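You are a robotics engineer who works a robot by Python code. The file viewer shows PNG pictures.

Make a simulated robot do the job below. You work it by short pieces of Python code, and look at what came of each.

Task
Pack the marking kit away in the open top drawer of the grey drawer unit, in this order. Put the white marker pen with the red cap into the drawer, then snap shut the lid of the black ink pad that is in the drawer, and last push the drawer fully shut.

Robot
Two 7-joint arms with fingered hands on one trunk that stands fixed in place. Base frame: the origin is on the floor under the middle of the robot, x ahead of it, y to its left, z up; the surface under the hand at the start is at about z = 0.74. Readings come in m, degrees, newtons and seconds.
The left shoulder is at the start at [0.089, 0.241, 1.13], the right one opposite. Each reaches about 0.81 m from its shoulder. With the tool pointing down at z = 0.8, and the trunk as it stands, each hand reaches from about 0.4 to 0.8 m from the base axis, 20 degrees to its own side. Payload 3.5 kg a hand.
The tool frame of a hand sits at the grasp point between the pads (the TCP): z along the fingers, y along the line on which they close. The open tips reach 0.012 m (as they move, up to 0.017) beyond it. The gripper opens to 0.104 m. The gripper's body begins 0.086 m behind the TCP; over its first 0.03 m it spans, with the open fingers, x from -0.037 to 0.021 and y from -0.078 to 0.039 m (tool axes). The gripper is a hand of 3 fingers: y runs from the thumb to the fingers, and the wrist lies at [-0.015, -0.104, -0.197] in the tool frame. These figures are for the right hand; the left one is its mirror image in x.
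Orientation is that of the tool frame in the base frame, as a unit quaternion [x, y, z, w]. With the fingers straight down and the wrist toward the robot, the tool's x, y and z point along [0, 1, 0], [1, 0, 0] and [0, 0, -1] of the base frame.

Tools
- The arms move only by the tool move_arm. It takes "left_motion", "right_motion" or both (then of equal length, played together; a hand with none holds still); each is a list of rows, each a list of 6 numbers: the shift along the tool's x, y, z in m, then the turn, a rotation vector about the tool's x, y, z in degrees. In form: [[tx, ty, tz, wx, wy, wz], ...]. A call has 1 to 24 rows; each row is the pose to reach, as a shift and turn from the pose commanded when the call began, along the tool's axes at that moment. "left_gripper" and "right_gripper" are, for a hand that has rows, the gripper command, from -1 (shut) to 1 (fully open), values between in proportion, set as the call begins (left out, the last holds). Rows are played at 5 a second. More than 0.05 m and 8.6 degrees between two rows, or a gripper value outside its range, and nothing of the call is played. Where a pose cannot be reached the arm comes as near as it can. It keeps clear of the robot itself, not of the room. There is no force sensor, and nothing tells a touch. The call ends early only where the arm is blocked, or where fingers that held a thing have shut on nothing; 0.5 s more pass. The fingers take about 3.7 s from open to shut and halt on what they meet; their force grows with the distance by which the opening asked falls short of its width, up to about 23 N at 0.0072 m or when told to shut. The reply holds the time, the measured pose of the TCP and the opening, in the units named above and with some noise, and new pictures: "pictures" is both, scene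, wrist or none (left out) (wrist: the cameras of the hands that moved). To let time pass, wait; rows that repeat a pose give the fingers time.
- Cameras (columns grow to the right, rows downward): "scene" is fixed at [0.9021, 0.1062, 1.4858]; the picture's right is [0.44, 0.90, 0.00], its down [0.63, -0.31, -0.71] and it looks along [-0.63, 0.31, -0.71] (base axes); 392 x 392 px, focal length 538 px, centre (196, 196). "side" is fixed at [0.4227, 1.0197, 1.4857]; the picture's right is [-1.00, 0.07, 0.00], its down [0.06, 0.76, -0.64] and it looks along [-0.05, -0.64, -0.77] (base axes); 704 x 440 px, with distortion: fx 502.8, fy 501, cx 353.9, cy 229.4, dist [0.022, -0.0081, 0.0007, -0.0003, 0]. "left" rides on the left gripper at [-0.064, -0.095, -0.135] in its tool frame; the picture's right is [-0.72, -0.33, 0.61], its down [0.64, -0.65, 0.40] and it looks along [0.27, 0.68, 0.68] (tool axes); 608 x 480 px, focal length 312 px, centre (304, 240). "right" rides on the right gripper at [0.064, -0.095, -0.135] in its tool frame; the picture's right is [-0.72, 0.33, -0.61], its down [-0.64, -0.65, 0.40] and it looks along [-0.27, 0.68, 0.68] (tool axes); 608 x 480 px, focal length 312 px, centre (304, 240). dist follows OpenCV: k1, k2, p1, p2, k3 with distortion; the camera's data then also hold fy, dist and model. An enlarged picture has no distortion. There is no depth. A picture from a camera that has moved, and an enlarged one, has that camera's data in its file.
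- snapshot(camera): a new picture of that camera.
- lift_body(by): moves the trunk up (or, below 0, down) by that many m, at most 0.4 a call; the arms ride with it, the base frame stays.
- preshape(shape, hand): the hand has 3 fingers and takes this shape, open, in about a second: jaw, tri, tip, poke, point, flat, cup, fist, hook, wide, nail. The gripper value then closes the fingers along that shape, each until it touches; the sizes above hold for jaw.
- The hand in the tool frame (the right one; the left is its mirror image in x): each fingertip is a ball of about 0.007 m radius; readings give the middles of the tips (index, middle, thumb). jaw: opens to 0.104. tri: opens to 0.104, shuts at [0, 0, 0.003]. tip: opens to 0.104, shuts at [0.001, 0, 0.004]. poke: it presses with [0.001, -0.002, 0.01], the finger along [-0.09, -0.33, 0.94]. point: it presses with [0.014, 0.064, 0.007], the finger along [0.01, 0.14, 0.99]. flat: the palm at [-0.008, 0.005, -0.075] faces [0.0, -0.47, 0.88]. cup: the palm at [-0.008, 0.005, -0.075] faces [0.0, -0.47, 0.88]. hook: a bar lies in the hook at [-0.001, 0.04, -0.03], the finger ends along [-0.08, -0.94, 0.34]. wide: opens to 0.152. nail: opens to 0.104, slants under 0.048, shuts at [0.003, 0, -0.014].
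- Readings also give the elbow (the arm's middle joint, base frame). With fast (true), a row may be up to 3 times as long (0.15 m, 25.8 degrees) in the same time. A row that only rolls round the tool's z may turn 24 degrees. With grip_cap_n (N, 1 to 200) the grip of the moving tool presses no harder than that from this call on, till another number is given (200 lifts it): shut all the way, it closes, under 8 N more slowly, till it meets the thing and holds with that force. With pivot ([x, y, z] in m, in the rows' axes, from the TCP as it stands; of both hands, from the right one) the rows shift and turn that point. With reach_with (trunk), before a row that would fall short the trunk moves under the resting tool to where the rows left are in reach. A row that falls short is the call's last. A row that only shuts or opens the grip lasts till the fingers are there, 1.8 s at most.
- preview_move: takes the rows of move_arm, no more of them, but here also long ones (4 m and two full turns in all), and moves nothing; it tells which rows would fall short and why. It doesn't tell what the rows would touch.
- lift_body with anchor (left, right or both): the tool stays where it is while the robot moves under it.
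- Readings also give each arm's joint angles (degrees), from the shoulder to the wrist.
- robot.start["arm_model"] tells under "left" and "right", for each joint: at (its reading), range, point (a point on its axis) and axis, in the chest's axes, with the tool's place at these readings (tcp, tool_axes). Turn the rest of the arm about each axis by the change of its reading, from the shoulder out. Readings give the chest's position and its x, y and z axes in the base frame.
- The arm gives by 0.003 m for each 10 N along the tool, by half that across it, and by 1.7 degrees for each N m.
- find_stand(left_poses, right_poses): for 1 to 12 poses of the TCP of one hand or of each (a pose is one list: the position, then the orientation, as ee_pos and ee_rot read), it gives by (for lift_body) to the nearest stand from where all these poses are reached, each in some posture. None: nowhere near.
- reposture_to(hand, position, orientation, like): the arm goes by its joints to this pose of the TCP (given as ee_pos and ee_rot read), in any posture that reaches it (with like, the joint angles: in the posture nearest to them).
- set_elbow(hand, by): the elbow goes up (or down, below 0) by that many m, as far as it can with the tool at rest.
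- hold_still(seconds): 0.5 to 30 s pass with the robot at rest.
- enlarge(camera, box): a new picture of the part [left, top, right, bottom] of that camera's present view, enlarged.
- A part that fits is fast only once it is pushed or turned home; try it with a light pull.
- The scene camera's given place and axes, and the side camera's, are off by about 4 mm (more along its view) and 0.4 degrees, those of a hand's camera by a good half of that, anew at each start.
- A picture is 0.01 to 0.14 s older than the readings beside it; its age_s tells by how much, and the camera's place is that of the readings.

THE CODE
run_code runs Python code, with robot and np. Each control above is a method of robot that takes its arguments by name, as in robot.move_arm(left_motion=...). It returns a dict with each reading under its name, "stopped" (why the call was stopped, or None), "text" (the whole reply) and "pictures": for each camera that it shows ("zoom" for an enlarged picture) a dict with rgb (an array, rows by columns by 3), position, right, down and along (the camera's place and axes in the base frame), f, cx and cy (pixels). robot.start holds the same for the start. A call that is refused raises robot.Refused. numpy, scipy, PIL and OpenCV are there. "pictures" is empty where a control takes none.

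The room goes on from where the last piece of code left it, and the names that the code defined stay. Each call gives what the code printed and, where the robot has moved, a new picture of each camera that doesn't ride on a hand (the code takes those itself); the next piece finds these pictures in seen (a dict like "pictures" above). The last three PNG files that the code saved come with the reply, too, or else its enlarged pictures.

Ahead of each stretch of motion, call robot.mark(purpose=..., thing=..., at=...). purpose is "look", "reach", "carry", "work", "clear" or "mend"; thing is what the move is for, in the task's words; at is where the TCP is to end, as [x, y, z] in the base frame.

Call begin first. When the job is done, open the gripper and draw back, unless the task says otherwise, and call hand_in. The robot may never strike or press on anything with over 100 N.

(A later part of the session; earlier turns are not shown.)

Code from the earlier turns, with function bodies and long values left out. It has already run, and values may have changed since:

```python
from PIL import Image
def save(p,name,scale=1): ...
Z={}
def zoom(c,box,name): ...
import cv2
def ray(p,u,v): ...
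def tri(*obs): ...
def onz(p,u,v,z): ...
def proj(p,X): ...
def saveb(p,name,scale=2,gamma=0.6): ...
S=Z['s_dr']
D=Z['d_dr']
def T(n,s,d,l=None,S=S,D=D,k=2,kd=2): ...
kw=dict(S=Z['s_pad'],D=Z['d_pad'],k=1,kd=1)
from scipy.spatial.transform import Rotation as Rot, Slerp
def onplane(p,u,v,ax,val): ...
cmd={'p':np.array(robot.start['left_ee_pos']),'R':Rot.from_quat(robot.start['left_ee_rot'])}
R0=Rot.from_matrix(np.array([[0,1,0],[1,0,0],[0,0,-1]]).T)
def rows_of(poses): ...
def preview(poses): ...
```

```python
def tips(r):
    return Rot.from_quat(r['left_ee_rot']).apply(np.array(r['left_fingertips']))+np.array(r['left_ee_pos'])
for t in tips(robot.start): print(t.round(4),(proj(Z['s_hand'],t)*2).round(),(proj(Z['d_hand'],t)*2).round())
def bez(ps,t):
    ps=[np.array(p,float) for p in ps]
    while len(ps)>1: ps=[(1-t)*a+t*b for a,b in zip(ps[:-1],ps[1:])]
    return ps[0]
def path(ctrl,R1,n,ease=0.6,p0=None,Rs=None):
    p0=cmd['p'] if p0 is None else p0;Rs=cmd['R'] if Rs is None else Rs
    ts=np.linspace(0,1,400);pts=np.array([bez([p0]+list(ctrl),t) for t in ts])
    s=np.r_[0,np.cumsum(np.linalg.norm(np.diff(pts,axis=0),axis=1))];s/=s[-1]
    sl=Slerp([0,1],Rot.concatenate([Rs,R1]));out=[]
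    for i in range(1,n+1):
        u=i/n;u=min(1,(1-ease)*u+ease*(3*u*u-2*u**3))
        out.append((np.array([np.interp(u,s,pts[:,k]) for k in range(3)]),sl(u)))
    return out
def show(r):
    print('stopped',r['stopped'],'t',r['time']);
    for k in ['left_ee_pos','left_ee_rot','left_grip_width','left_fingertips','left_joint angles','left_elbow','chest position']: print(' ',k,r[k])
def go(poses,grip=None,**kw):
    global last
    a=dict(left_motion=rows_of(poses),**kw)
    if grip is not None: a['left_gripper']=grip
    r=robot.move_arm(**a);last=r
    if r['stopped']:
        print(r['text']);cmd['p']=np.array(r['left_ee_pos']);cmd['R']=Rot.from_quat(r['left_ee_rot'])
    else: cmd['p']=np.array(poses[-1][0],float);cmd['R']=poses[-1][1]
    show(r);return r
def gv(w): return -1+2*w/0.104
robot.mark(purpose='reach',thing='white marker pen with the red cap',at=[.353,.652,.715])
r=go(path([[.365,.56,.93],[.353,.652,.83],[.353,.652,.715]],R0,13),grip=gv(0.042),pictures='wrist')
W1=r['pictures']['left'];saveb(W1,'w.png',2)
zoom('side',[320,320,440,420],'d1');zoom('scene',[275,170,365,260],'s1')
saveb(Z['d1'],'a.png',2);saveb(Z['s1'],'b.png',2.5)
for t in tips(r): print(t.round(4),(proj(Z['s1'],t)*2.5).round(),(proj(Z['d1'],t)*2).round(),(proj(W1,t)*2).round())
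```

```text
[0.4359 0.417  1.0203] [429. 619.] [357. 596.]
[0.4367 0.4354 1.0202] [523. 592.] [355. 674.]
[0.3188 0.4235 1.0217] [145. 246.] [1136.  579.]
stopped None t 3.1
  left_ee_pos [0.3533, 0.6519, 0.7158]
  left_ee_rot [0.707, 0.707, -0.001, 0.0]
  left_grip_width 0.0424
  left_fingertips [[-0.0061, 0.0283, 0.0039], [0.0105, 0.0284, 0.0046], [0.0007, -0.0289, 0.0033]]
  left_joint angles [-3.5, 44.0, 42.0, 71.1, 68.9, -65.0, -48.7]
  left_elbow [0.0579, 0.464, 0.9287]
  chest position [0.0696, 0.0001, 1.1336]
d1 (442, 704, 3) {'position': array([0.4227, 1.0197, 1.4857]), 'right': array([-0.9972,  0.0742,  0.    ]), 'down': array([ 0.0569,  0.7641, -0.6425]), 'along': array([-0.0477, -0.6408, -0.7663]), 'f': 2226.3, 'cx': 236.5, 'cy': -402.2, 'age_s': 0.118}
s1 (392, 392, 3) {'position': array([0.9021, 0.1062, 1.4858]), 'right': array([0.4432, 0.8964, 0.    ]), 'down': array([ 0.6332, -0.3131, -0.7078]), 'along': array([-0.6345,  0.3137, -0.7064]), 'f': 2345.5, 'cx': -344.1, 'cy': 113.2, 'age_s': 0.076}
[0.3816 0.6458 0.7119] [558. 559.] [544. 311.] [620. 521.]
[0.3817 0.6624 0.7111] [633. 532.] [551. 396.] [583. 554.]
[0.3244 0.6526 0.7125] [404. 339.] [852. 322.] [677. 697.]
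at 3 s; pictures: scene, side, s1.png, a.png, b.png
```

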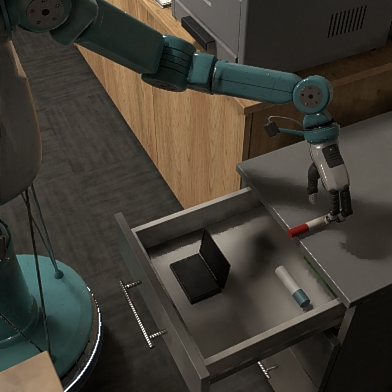

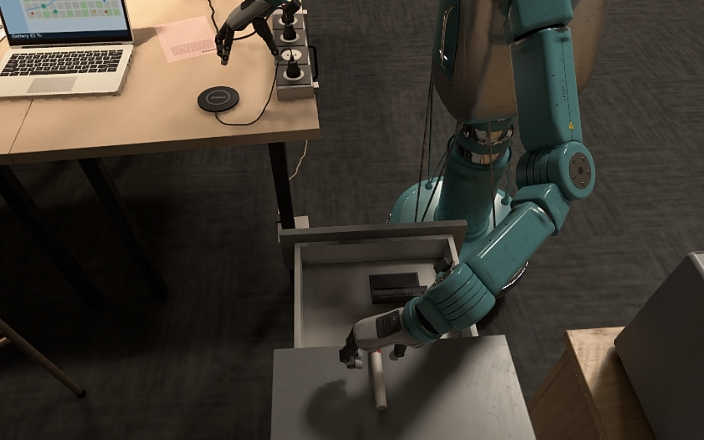

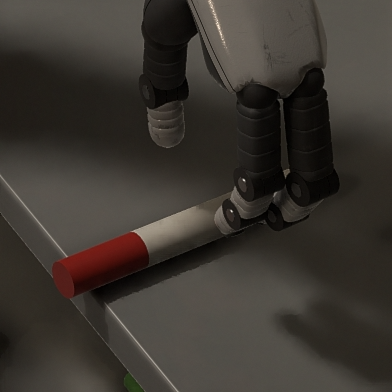

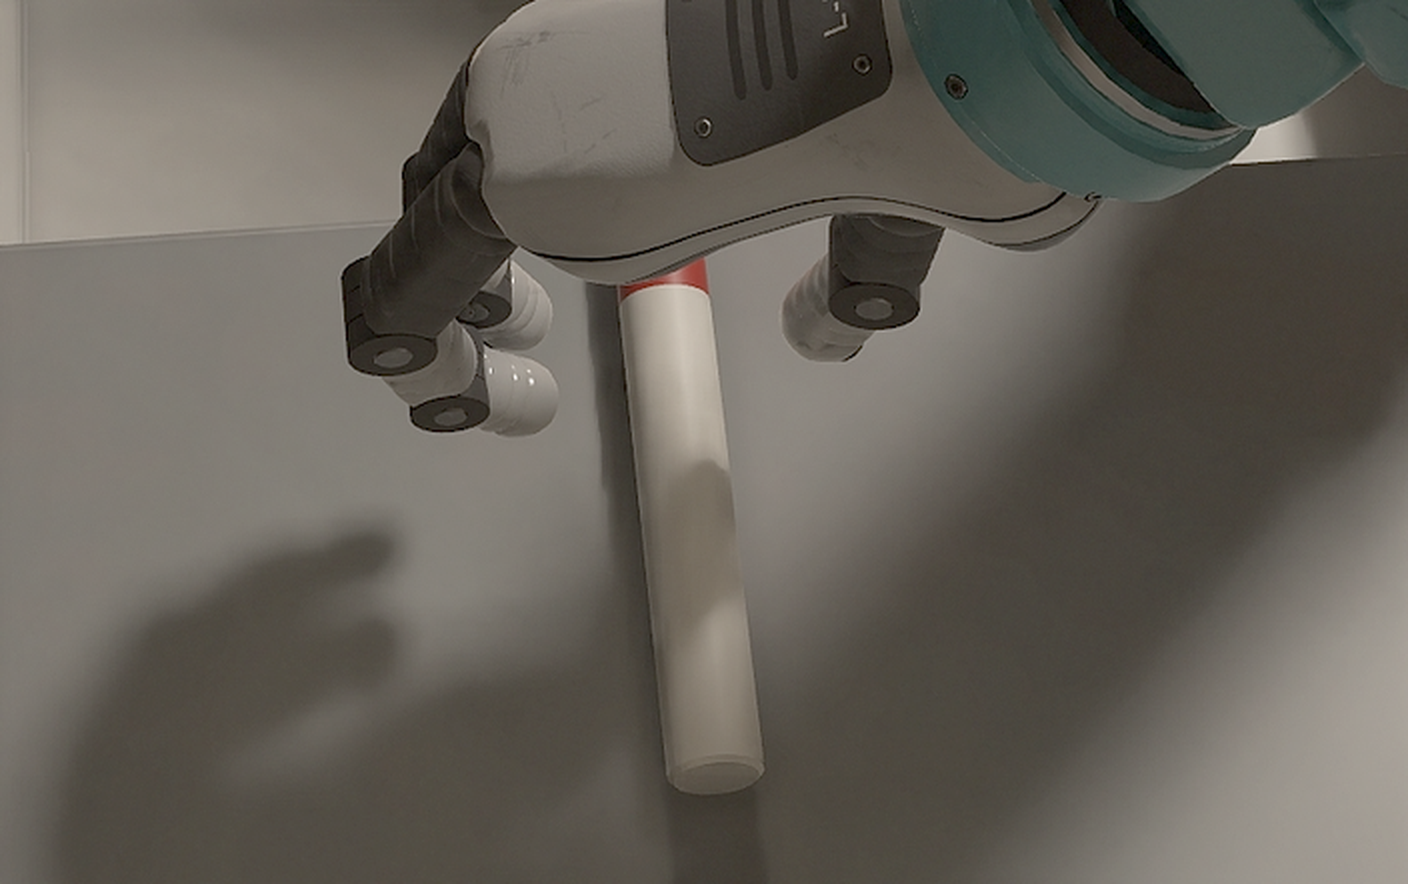

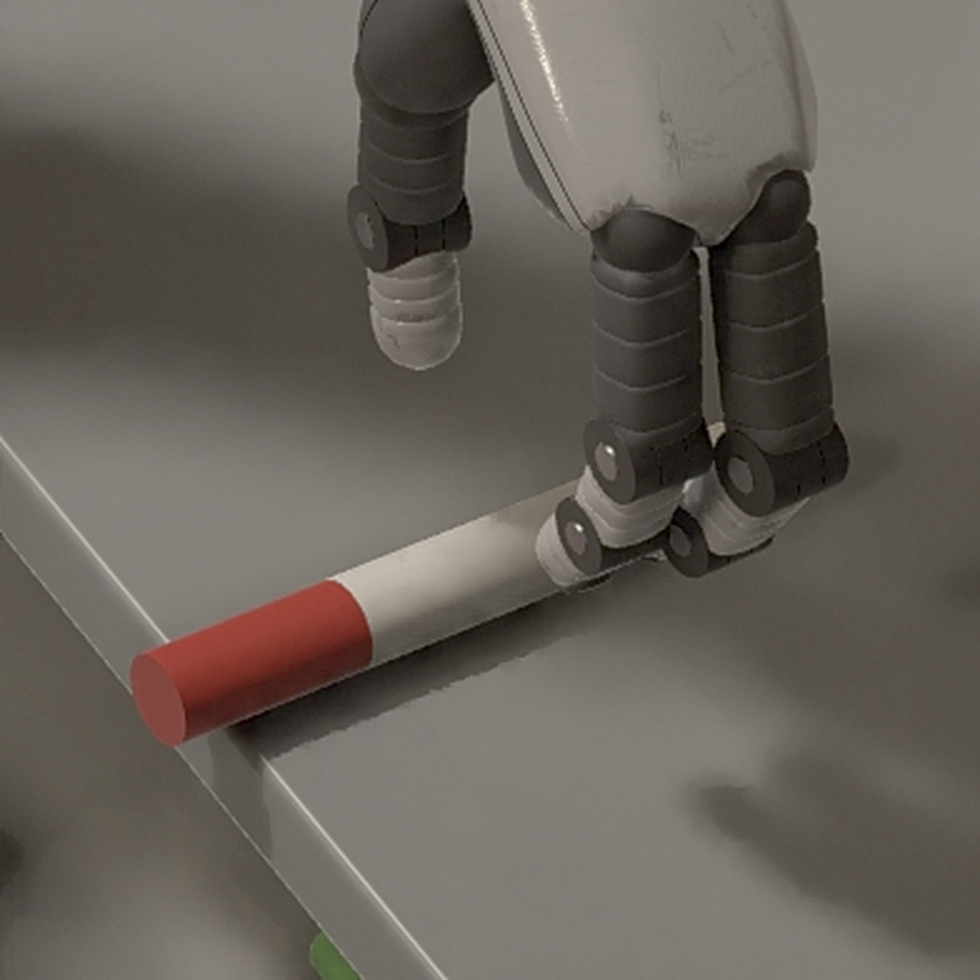

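```python
def corr(p):
    q=dict(p)
    if abs(p['position'][0]-0.9021)<1e-3: du,dv=16/5864,-12/5864
    elif abs(p['position'][1]-1.0197)<1e-3: du,dv=-30/4452,-1/4452
    else: du=dv=0
    q['cx']=p['cx']+du*p['f'];q['cy']=p['cy']+dv*p['f'];return q
C=lambda n:corr(Z[n])
print('pen red',tri((C('s_pen2'),179/2.5,635/2.5),(C('d_pen'),645/2,120/2)))
print('pen white',tri((C('s_pen2'),850/2.5,365/2.5),(C('d_pen'),716/2,775/2)))
kw=dict(S=C('s_dr'),D=C('d_dr'))
T('top corner near',(399,122),(1325,711),**kw)
T('top corner far',(724,527),(76,793),**kw)
T('front top near outer',(41,268),(1116,86),**kw)
T('front top far outer',(296,746),(104,142),**kw)
T('box inner near top',(105,320),(1018,192),**kw)
T('box inner far top',(303,688),(217,236),**kw)
kw=dict(S=C('s_pad'),D=C('d_pad'),k=2.5,kd=2)
T('lid top near outer',(497,134),(989,373),**kw)
T('lid top far outer',(743,495),(517,400),**kw)
T('lid top near inner',(484,140),(988,358),**kw)
T('base front near',(143,483),(899,240),**kw)
T('base front far',(354,855),(477,265),**kw)
T('lid bottom far outer',(677,718),(503,513),**kw)
from PIL import ImageDraw
def overlay(p,pts,name,scale=2,gamma=0.6):
    saveb(p,name,scale,gamma);im=Image.open(name);d=ImageDraw.Draw(im)
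    for X in pts:
        u,v=proj(p,X)*scale;d.ellipse([u-3,v-3,u+3,v+3],outline=(0,255,0))
    im.save(name)
overlay(W1,list(tips(r))+[tri((C('s_pen2'),179/2.5,635/2.5),(C('d_pen'),645/2,120/2))[0],tri((C('s_pen2'),850/2.5,365/2.5),(C('d_pen'),716/2,775/2))[0]],'w.png')
```

```text
pen red (array([0.3493, 0.585 , 0.6681]), [0.0004, 0.0004])
pen white (array([0.3499, 0.72  , 0.6692]), [0.0, 0.0])
top corner near (array([0.1103, 0.6001, 0.6596]), [0.0002, 0.0002])
top corner far (array([0.5288, 0.5976, 0.6565]), [0.0004, 0.0004])
front top near outer (array([0.1086, 0.2969, 0.6324]), [0.0002, 0.0002])
front top far outer (array([0.528 , 0.298 , 0.6334]), [0.0016, 0.0016])
box inner near top (array([0.1522, 0.3277, 0.6035]), [0.001, 0.001])
box inner far top (array([0.484 , 0.3258, 0.6032]), [0.0008, 0.0008])
lid top near outer (array([0.2232, 0.4616, 0.6189]), [0.0, 0.0])
lid top far outer (array([0.3339, 0.4617, 0.6198]), [0.0004, 0.0004])
lid top near inner (array([0.2232, 0.458 , 0.6193]), [0.0005, 0.0005])
base front near (array([0.2232, 0.3733, 0.5465]), [0.0007, 0.0007])
base front far (array([0.3324, 0.3728, 0.5465]), [0.0005, 0.0005])
lid bottom far outer (array([0.3337, 0.4489, 0.5496]), [0.0006, 0.0006])
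at 3 s; pictures: w.png
```

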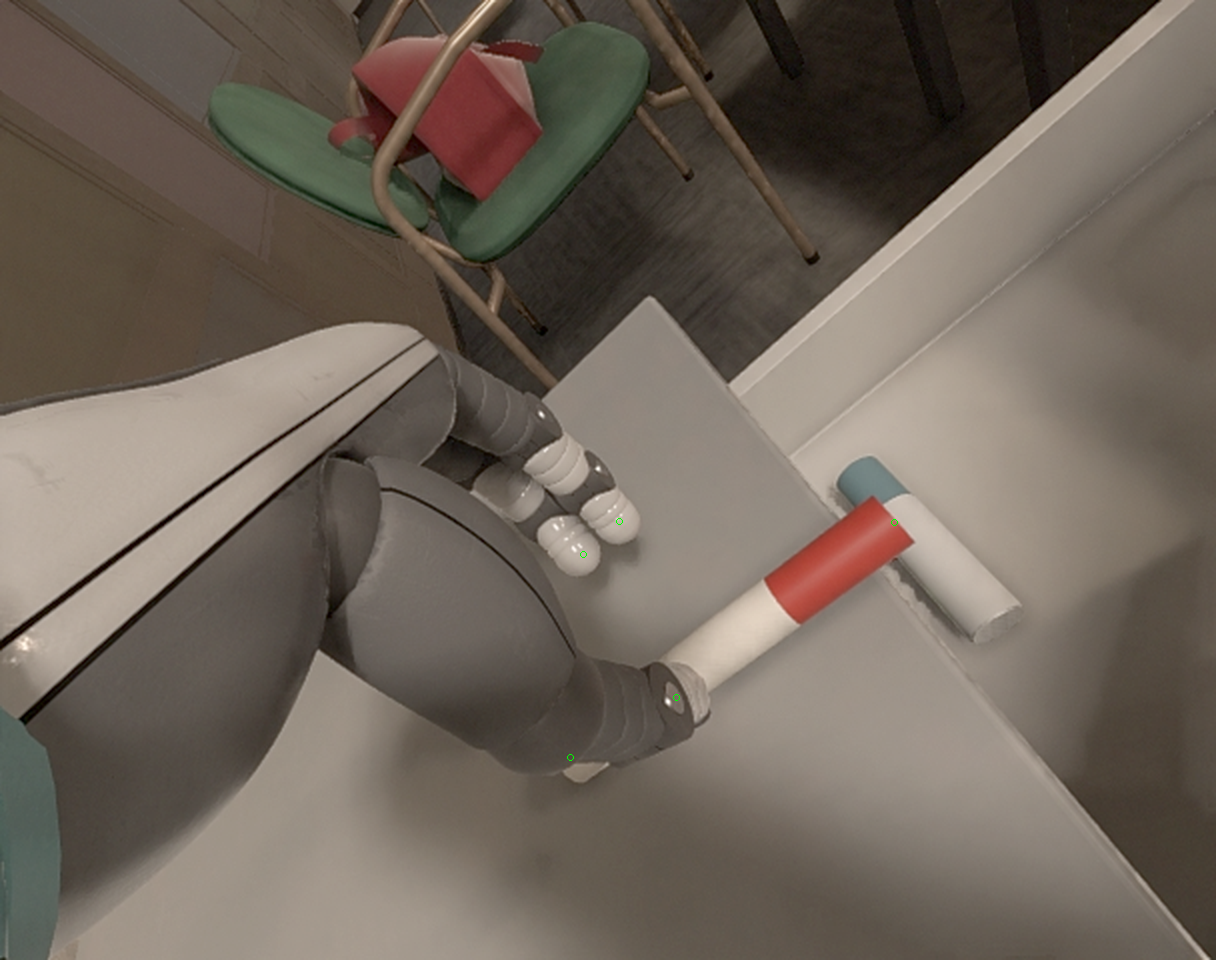

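```python
robot.mark(purpose='reach',thing='white marker pen with the red cap',at=[.3497,.6515,.672])
r=go(path([[.3497,.6515,.695],[.3497,.6515,.672]],R0,4))
r=go([(cmd['p'],R0)],grip=-1,grip_cap_n=10,pictures='wrist')
W2=r['pictures']['left']
zoom('side',[320,320,440,420],'d1');zoom('scene',[275,170,365,260],'s1')
saveb(Z['d1'],'a.png',1.5);saveb(Z['s1'],'b.png',2);saveb(W2,'w.png',2)
```

```text
stopped None t 4.3
  left_ee_pos [0.351, 0.6505, 0.6732]
  left_ee_rot [0.707, 0.708, -0.001, 0.0]
  left_grip_width 0.0424
  left_fingertips [[-0.0061, 0.0283, 0.0039], [0.0105, 0.0284, 0.0046], [0.0007, -0.0289, 0.0033]]
  left_joint angles [-0.3, 41.9, 39.2, 63.6, 69.3, -60.8, -55.4]
  left_elbow [0.0678, 0.4556, 0.9177]
  chest position [0.0696, 0.0001, 1.1335]
stopped None t 6.8
  left_ee_pos [0.3511, 0.6505, 0.6737]
  left_ee_rot [0.707, 0.708, -0.001, 0.0]
  left_grip_width 0.0137
  left_fingertips [[-0.0056, 0.0108, 0.0033], [0.011, 0.0113, 0.0043], [-0.0003, -0.017, 0.003]]
  left_joint angles [-0.4, 41.9, 39.2, 63.7, 69.2, -60.8, -55.3]
  left_elbow [0.0678, 0.4556, 0.9177]
  chest position [0.0696, -0.0, 1.1335]
d1 (442, 704, 3) {'position': array([0.4227, 1.0197, 1.4857]), 'right': array([-0.9972,  0.0742,  0.    ]), 'down': array([ 0.0569,  0.7641, -0.6425]), 'along': array([-0.0477, -0.6408, -0.7663]), 'f': 2226.3, 'cx': 236.5, 'cy': -402.2, 'age_s': 0.056}
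s1 (392, 392, 3) {'position': array([0.9021, 0.1062, 1.4858]), 'right': array([0.4432, 0.8964, 0.    ]), 'down': array([ 0.6332, -0.3131, -0.7078]), 'along': array([-0.6345,  0.3137, -0.7064]), 'f': 2345.5, 'cx': -344.1, 'cy': 113.2, 'age_s': 0.081}
at 7 s; pictures: scene, side, a.png, b.png, w.png
```

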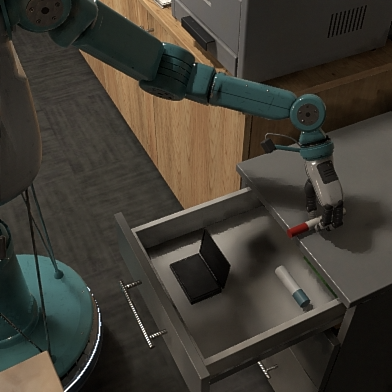

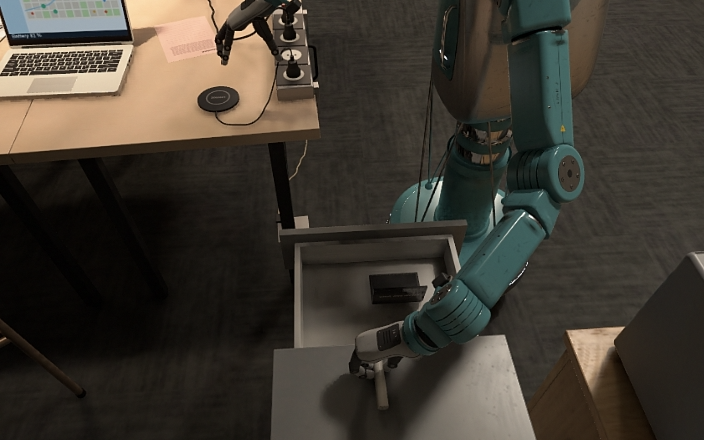

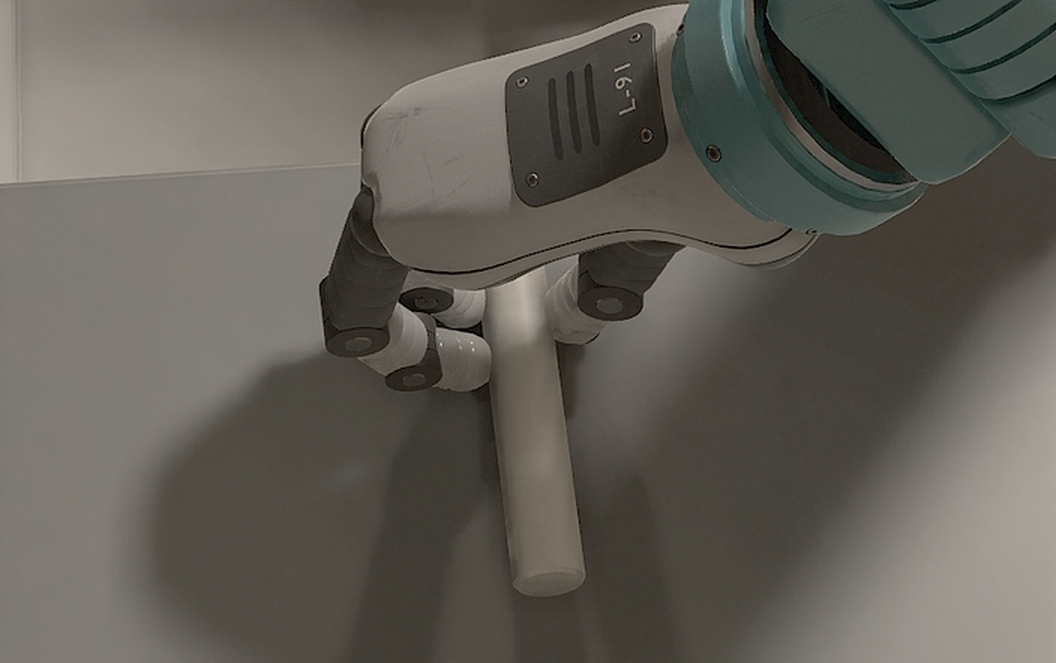

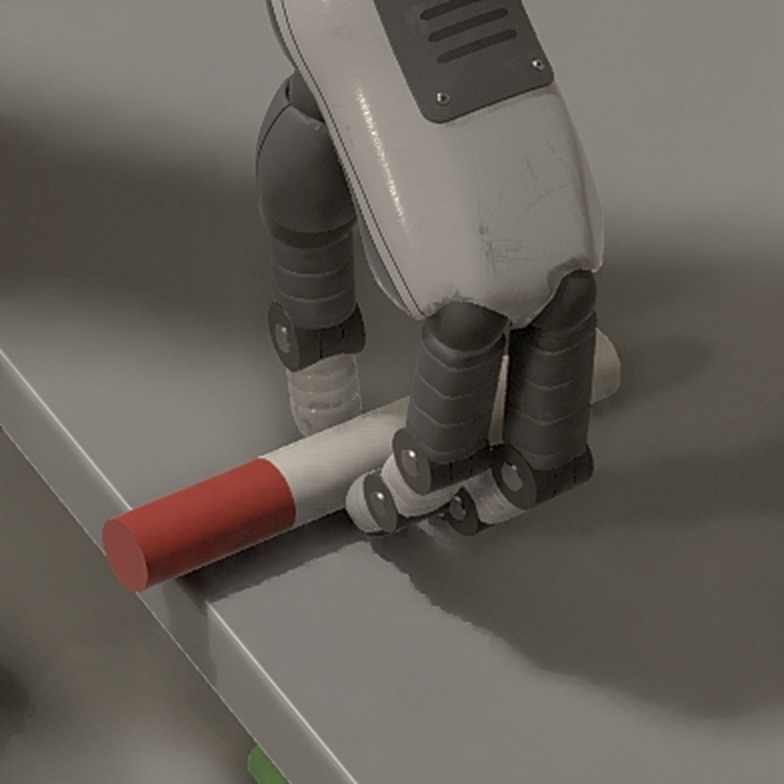

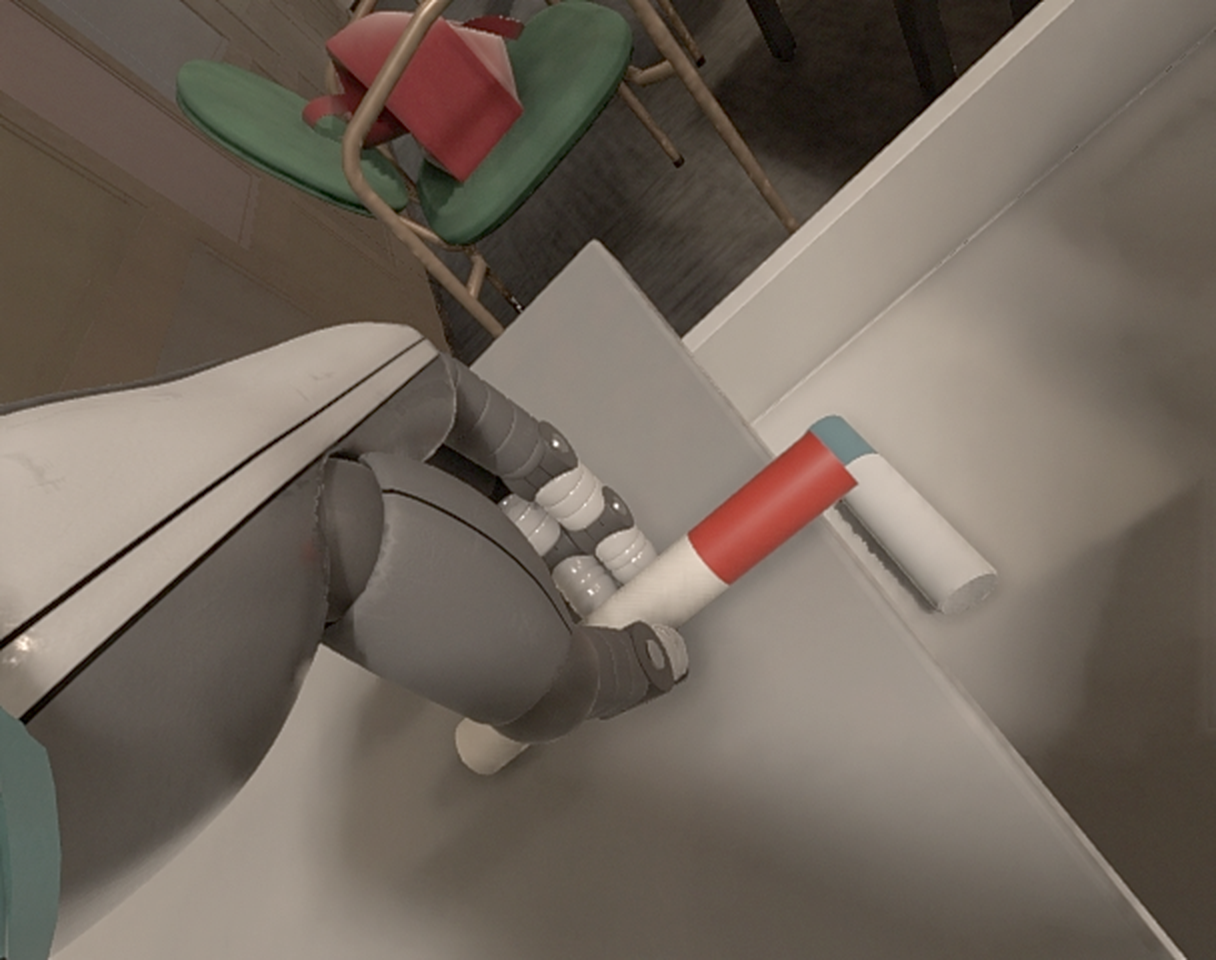

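```python
print('floor',onplane(C('d_dr'),996/2,290/2,1,0.327),onplane(C('d_dr'),230/2,333/2,1,0.3265))
print('floor W1',onplane(W1,793/2,455/2,0,0.484),onplane(W1,1214/2,110/2,0,0.484),'rim',onplane(W1,740/2,395/2,0,0.484))
poses=path([[.3497,.6515,.75],[.41,.52,.75],[.41,.415,.72],[.41,.415,.565]],R0,16)
print(np.array([p for p,_ in poses]).round(3))
assert all(p[2]>.69 for p,_ in poses[2:] if p[1]>.515)
robot.mark(purpose='carry',thing='white marker pen with the red cap',at=[.41,.415,.549])
r=go(poses,pictures='wrist')
W3=r['pictures']['left']
zoom('side',[290,230,440,330],'d1');zoom('scene',[165,215,295,345],'s1')
overlay(C('d1'),tips(r),'a.png',2);overlay(C('s1'),tips(r),'b.png',2.5);saveb(W3,'w.png',2)
```

```text
floor [0.1508 0.327  0.5358] [0.4828 0.3265 0.5373]
floor W1 [0.484  0.5989 0.5403] [0.484  0.3456 0.5411] rim [0.484  0.5974 0.6094]
[[0.35  0.65  0.684]
 [0.353 0.644 0.699]
 [0.358 0.631 0.713]
 [0.366 0.611 0.724]
 [0.374 0.586 0.729]
 [0.383 0.559 0.73 ]
 [0.391 0.53  0.727]
 [0.397 0.502 0.718]
 [0.403 0.476 0.703]
 [0.406 0.454 0.684]
 [0.408 0.437 0.661]
 [0.409 0.426 0.637]
 [0.41  0.42  0.614]
 [0.41  0.416 0.593]
 [0.41  0.415 0.577]
 [0.41  0.415 0.565]]
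stopped None t 10.3
  left_ee_pos [0.4117, 0.4154, 0.5644]
  left_ee_rot [0.707, 0.707, -0.001, 0.0]
  left_grip_width 0.0133
  left_fingertips [[-0.0056, 0.0108, 0.0033], [0.011, 0.0113, 0.0043], [-0.0003, -0.017, 0.003]]
  left_joint angles [-1.5, 19.0, 15.0, 84.5, 36.4, -42.5, -24.1]
  left_elbow [0.0518, 0.3448, 0.8465]
  chest position [0.0697, 0.0001, 1.1336]
d1 (442, 704, 3) {'position': array([0.4227, 1.0197, 1.4857]), 'right': array([-0.9972,  0.0742,  0.    ]), 'down': array([ 0.0569,  0.7641, -0.6425]), 'along': array([-0.0477, -0.6408, -0.7663]), 'f': 2215.2, 'cx': 303.0, 'cy': -2.7, 'age_s': 0.067}
s1 (392, 392, 3) {'position': array([0.9021, 0.1062, 1.4858]), 'right': array([0.4432, 0.8964, 0.    ]), 'down': array([ 0.6332, -0.3131, -0.7078]), 'along': array([-0.6345,  0.3137, -0.7064]), 'f': 1623.8, 'cx': 93.5, 'cy': -57.3, 'age_s': 0.093}
at 10 s; pictures: scene, side, a.png, b.png, w.png
```

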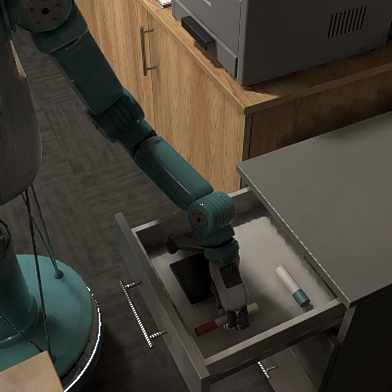

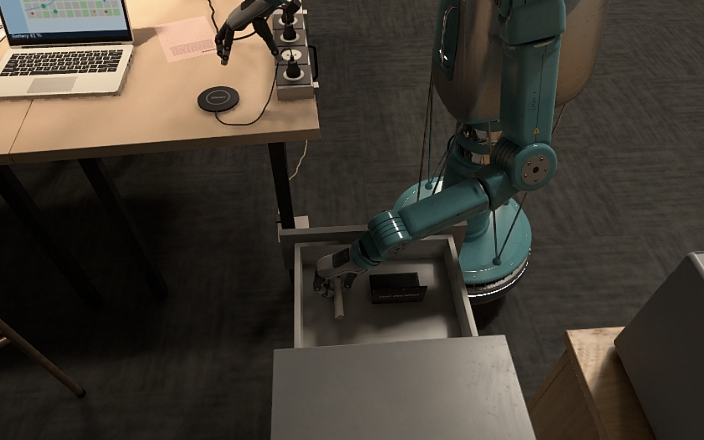

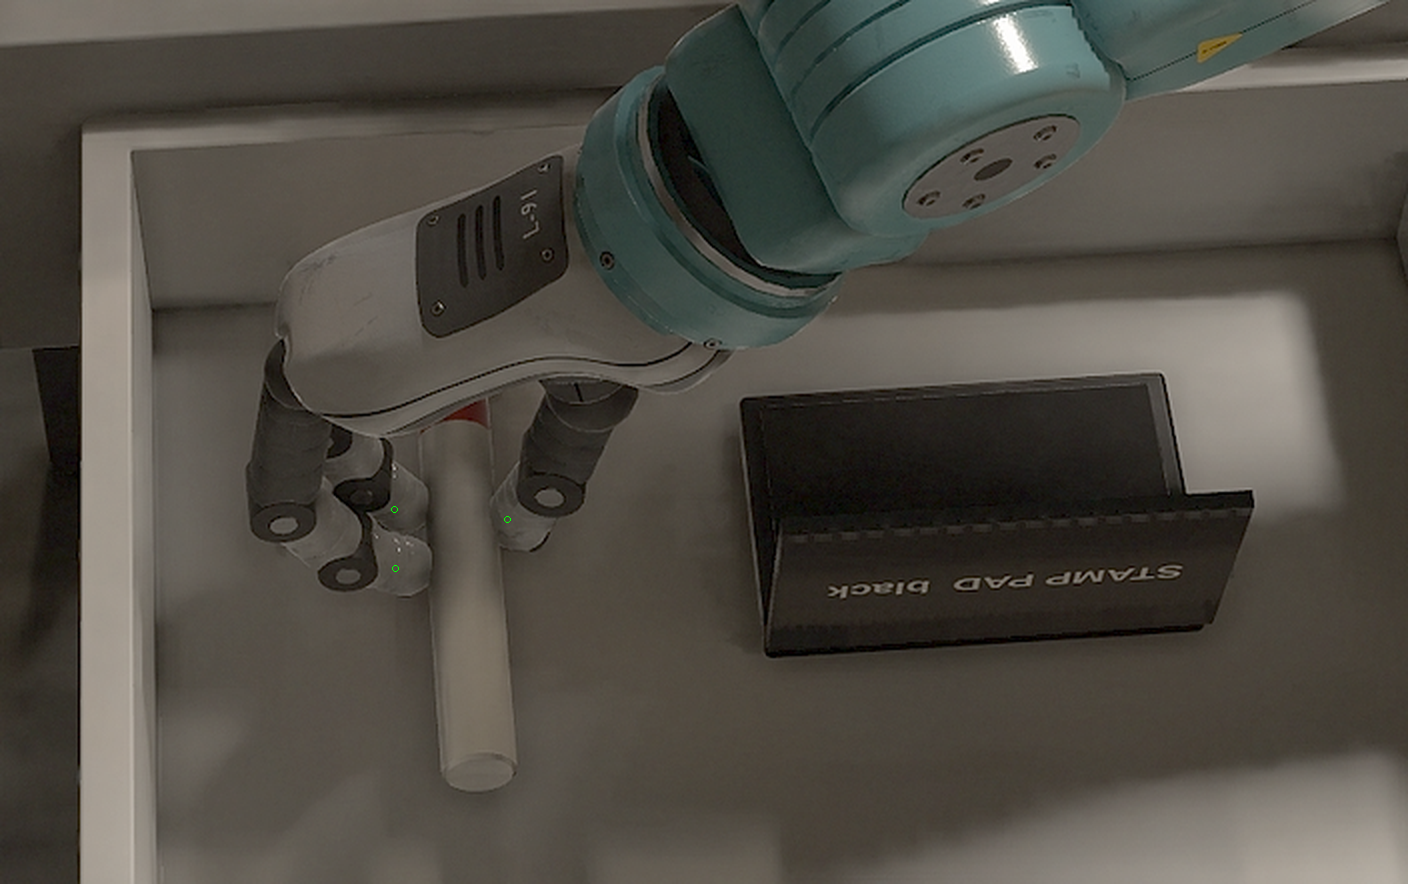

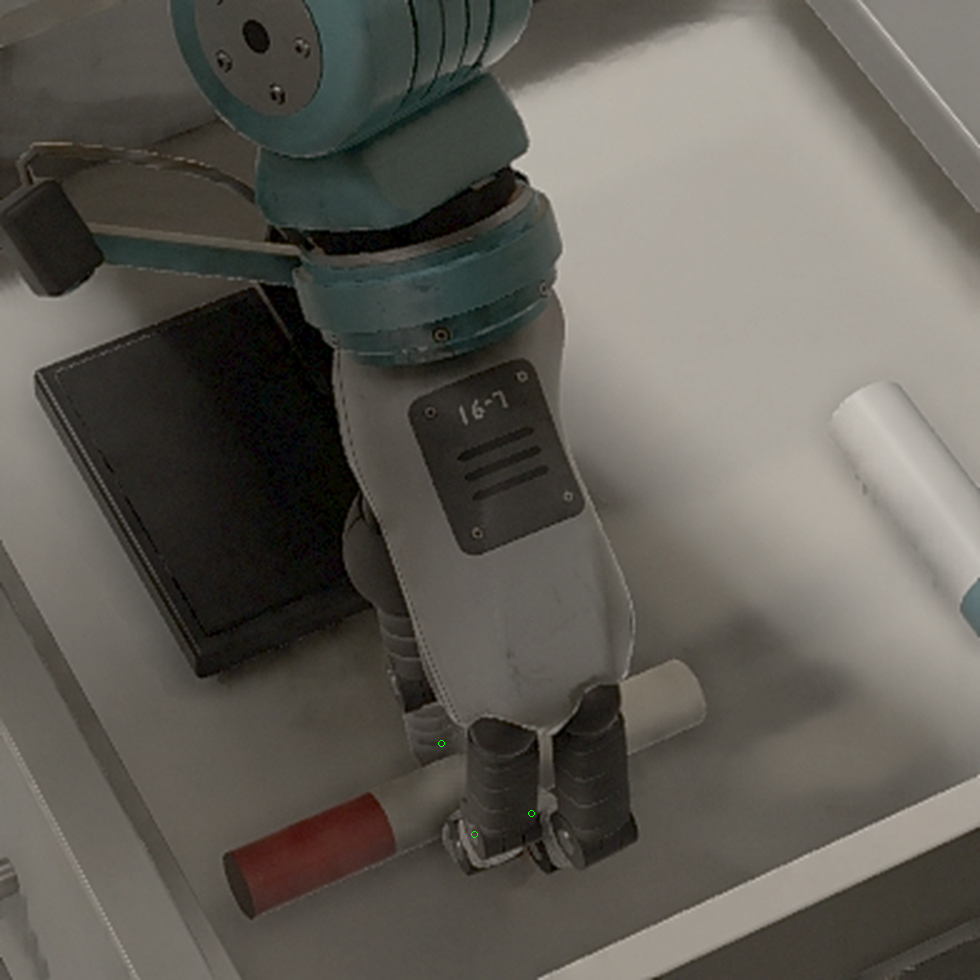

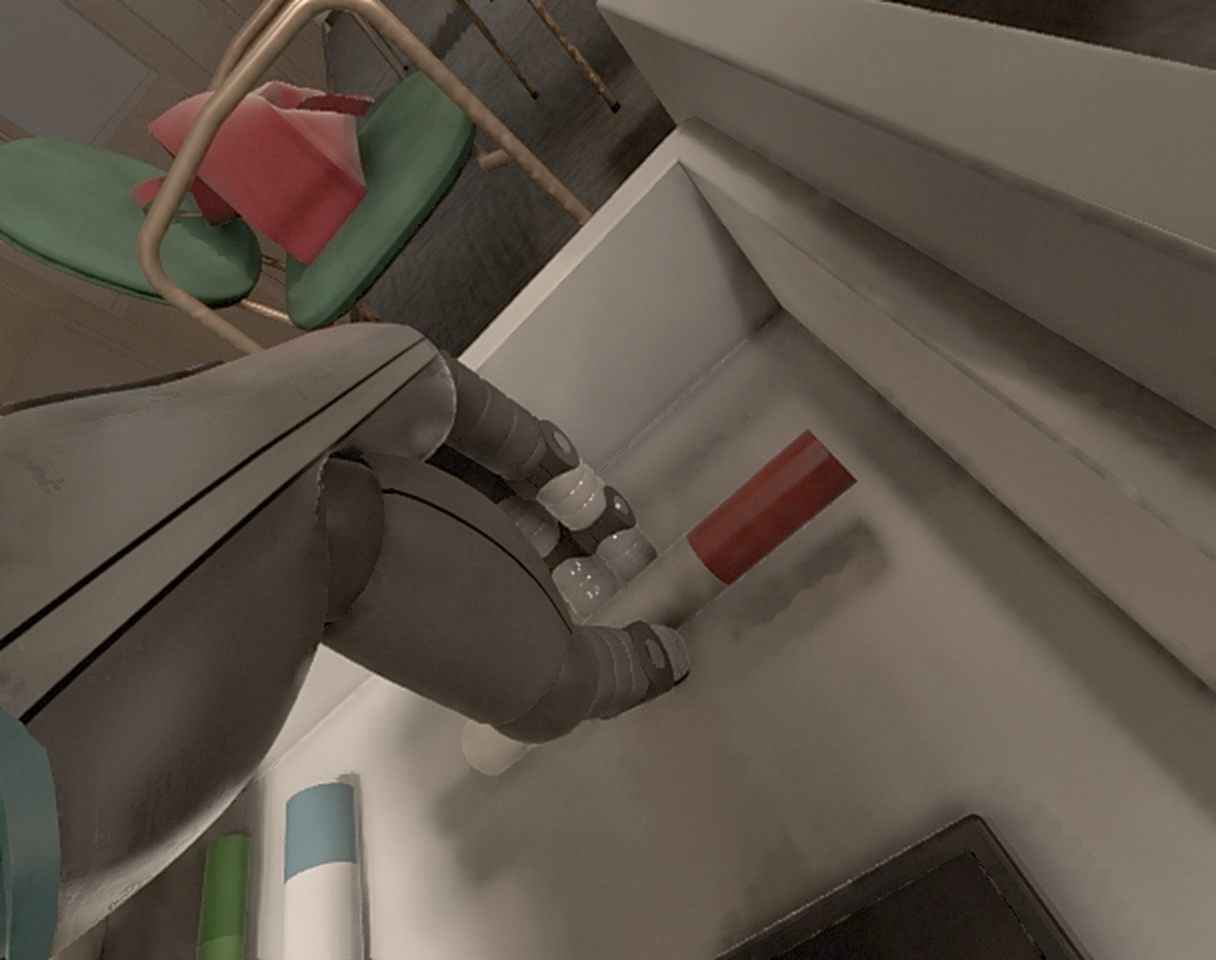

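```python
print('floor corner',tri((C('d1'),153/2,309/2),(W3,781/2,304/2)))
print('rim corner',tri((C('d1'),132/2,151/2),(W3,679/2,161/2),(C('s_dr'),303/2,688/2)))
print('pad corner',tri((C('d1'),742/2,399/2),(W3,975/2,814/2)),tri((C('s_pad'),354/2.5,855/2.5),(W3,975/2,814/2)))
print('pen white',tri((C('d1'),479/2,773/2),(C('s1'),688/2.5,689/2.5)))
print('pen red',tri((W3,832/2,455/2),(C('s1'),240/2.5,885/2.5)))
print('front corner inner',tri((W3,601/2,8/2),(C('d_dr'),106/2,173/2),(C('s_dr'),318/2,737/2)))
```

```text
floor corner (array([0.4831, 0.3282, 0.5409]), [0.0009, 0.0009])
rim corner (array([0.4847, 0.3266, 0.6053]), [0.0014, 0.0012, 0.0013])
pad corner (array([0.3327, 0.3744, 0.5487]), [0.0007, 0.0007]) (array([0.3334, 0.3737, 0.547 ]), [0.0008, 0.0008])
pen white (array([0.4063, 0.4835, 0.5572]), [0.0004, 0.0004])
pen red (array([0.4089, 0.3489, 0.5614]), [0.0003, 0.0003])
front corner inner (array([0.5279, 0.3133, 0.6329]), [0.0013, 0.0023, 0.0021])
at 10 s; pictures: none, as the robot has not moved
```

```python
r=go([([.41,.415,.558],R0),([.41,.415,.5535],R0),([.41,.415,.5515],R0)])
robot.mark(purpose='clear',thing='white marker pen with the red cap',at=[.40,.435,.625])
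r=go([(cmd['p'],R0)],grip=gv(0.034))
r=go(path([[.41,.415,.60],[.40,.435,.625]],R0,4),pictures='wrist')
W4=r['pictures']['left']
zoom('side',[290,230,440,330],'d1');zoom('scene',[165,215,295,345],'s1')
overlay(C('d1'),tips(r),'a.png',2);overlay(C('s1'),tips(r),'b.png',2.5);saveb(W4,'w.png',2)
```

```text
stopped None t 11.2
  left_ee_pos [0.4107, 0.4152, 0.5525]
  left_ee_rot [0.707, 0.708, -0.001, 0.0]
  left_grip_width 0.0133
  left_fingertips [[-0.0056, 0.0108, 0.0033], [0.011, 0.0113, 0.0043], [-0.0003, -0.017, 0.003]]
  left_joint angles [-0.6, 18.9, 14.1, 81.0, 37.4, -40.1, -25.7]
  left_elbow [0.0594, 0.3443, 0.8449]
  chest position [0.0697, 0.0001, 1.1336]
stopped None t 12.7
  left_ee_pos [0.4108, 0.4153, 0.5527]
  left_ee_rot [0.707, 0.708, -0.001, 0.0]
  left_grip_width 0.033
  left_fingertips [[-0.0055, 0.0244, 0.004], [0.0108, 0.0247, 0.0034], [0.0005, -0.0259, 0.0031]]
  left_joint angles [-0.6, 18.9, 14.1, 81.1, 37.4, -40.1, -25.7]
  left_elbow [0.0594, 0.3443, 0.8449]
  chest position [0.0696, 0.0001, 1.1336]
stopped None t 13.8
  left_ee_pos [0.4004, 0.435, 0.6246]
  left_ee_rot [0.707, 0.708, -0.001, 0.0]
  left_grip_width 0.0333
  left_fingertips [[-0.0055, 0.0244, 0.004], [0.0108, 0.0247, 0.0034], [0.0005, -0.0259, 0.0031]]
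  left_joint angles [-6.3, 22.2, 20.1, 97.6, 37.9, -52.4, -19.6]
  left_elbow [0.0336, 0.3651, 0.8564]
  chest position [0.0699, 0.0001, 1.1331]
d1 (442, 704, 3) {'position': array([0.4227, 1.0197, 1.4857]), 'right': array([-0.9972,  0.0742,  0.    ]), 'down': array([ 0.0569,  0.7641, -0.6425]), 'along': array([-0.0477, -0.6408, -0.7663]), 'f': 2215.2, 'cx': 303.0, 'cy': -2.7, 'age_s': 0.095}
s1 (392, 392, 3) {'position': array([0.9021, 0.1062, 1.4858]), 'right': array([0.4432, 0.8964, 0.    ]), 'down': array([ 0.6332, -0.3131, -0.7078]), 'along': array([-0.6345,  0.3137, -0.7064]), 'f': 1623.8, 'cx': 93.5, 'cy': -57.3, 'age_s': 0.121}
at 14 s; pictures: scene, side, a.png, b.png, w.png
```

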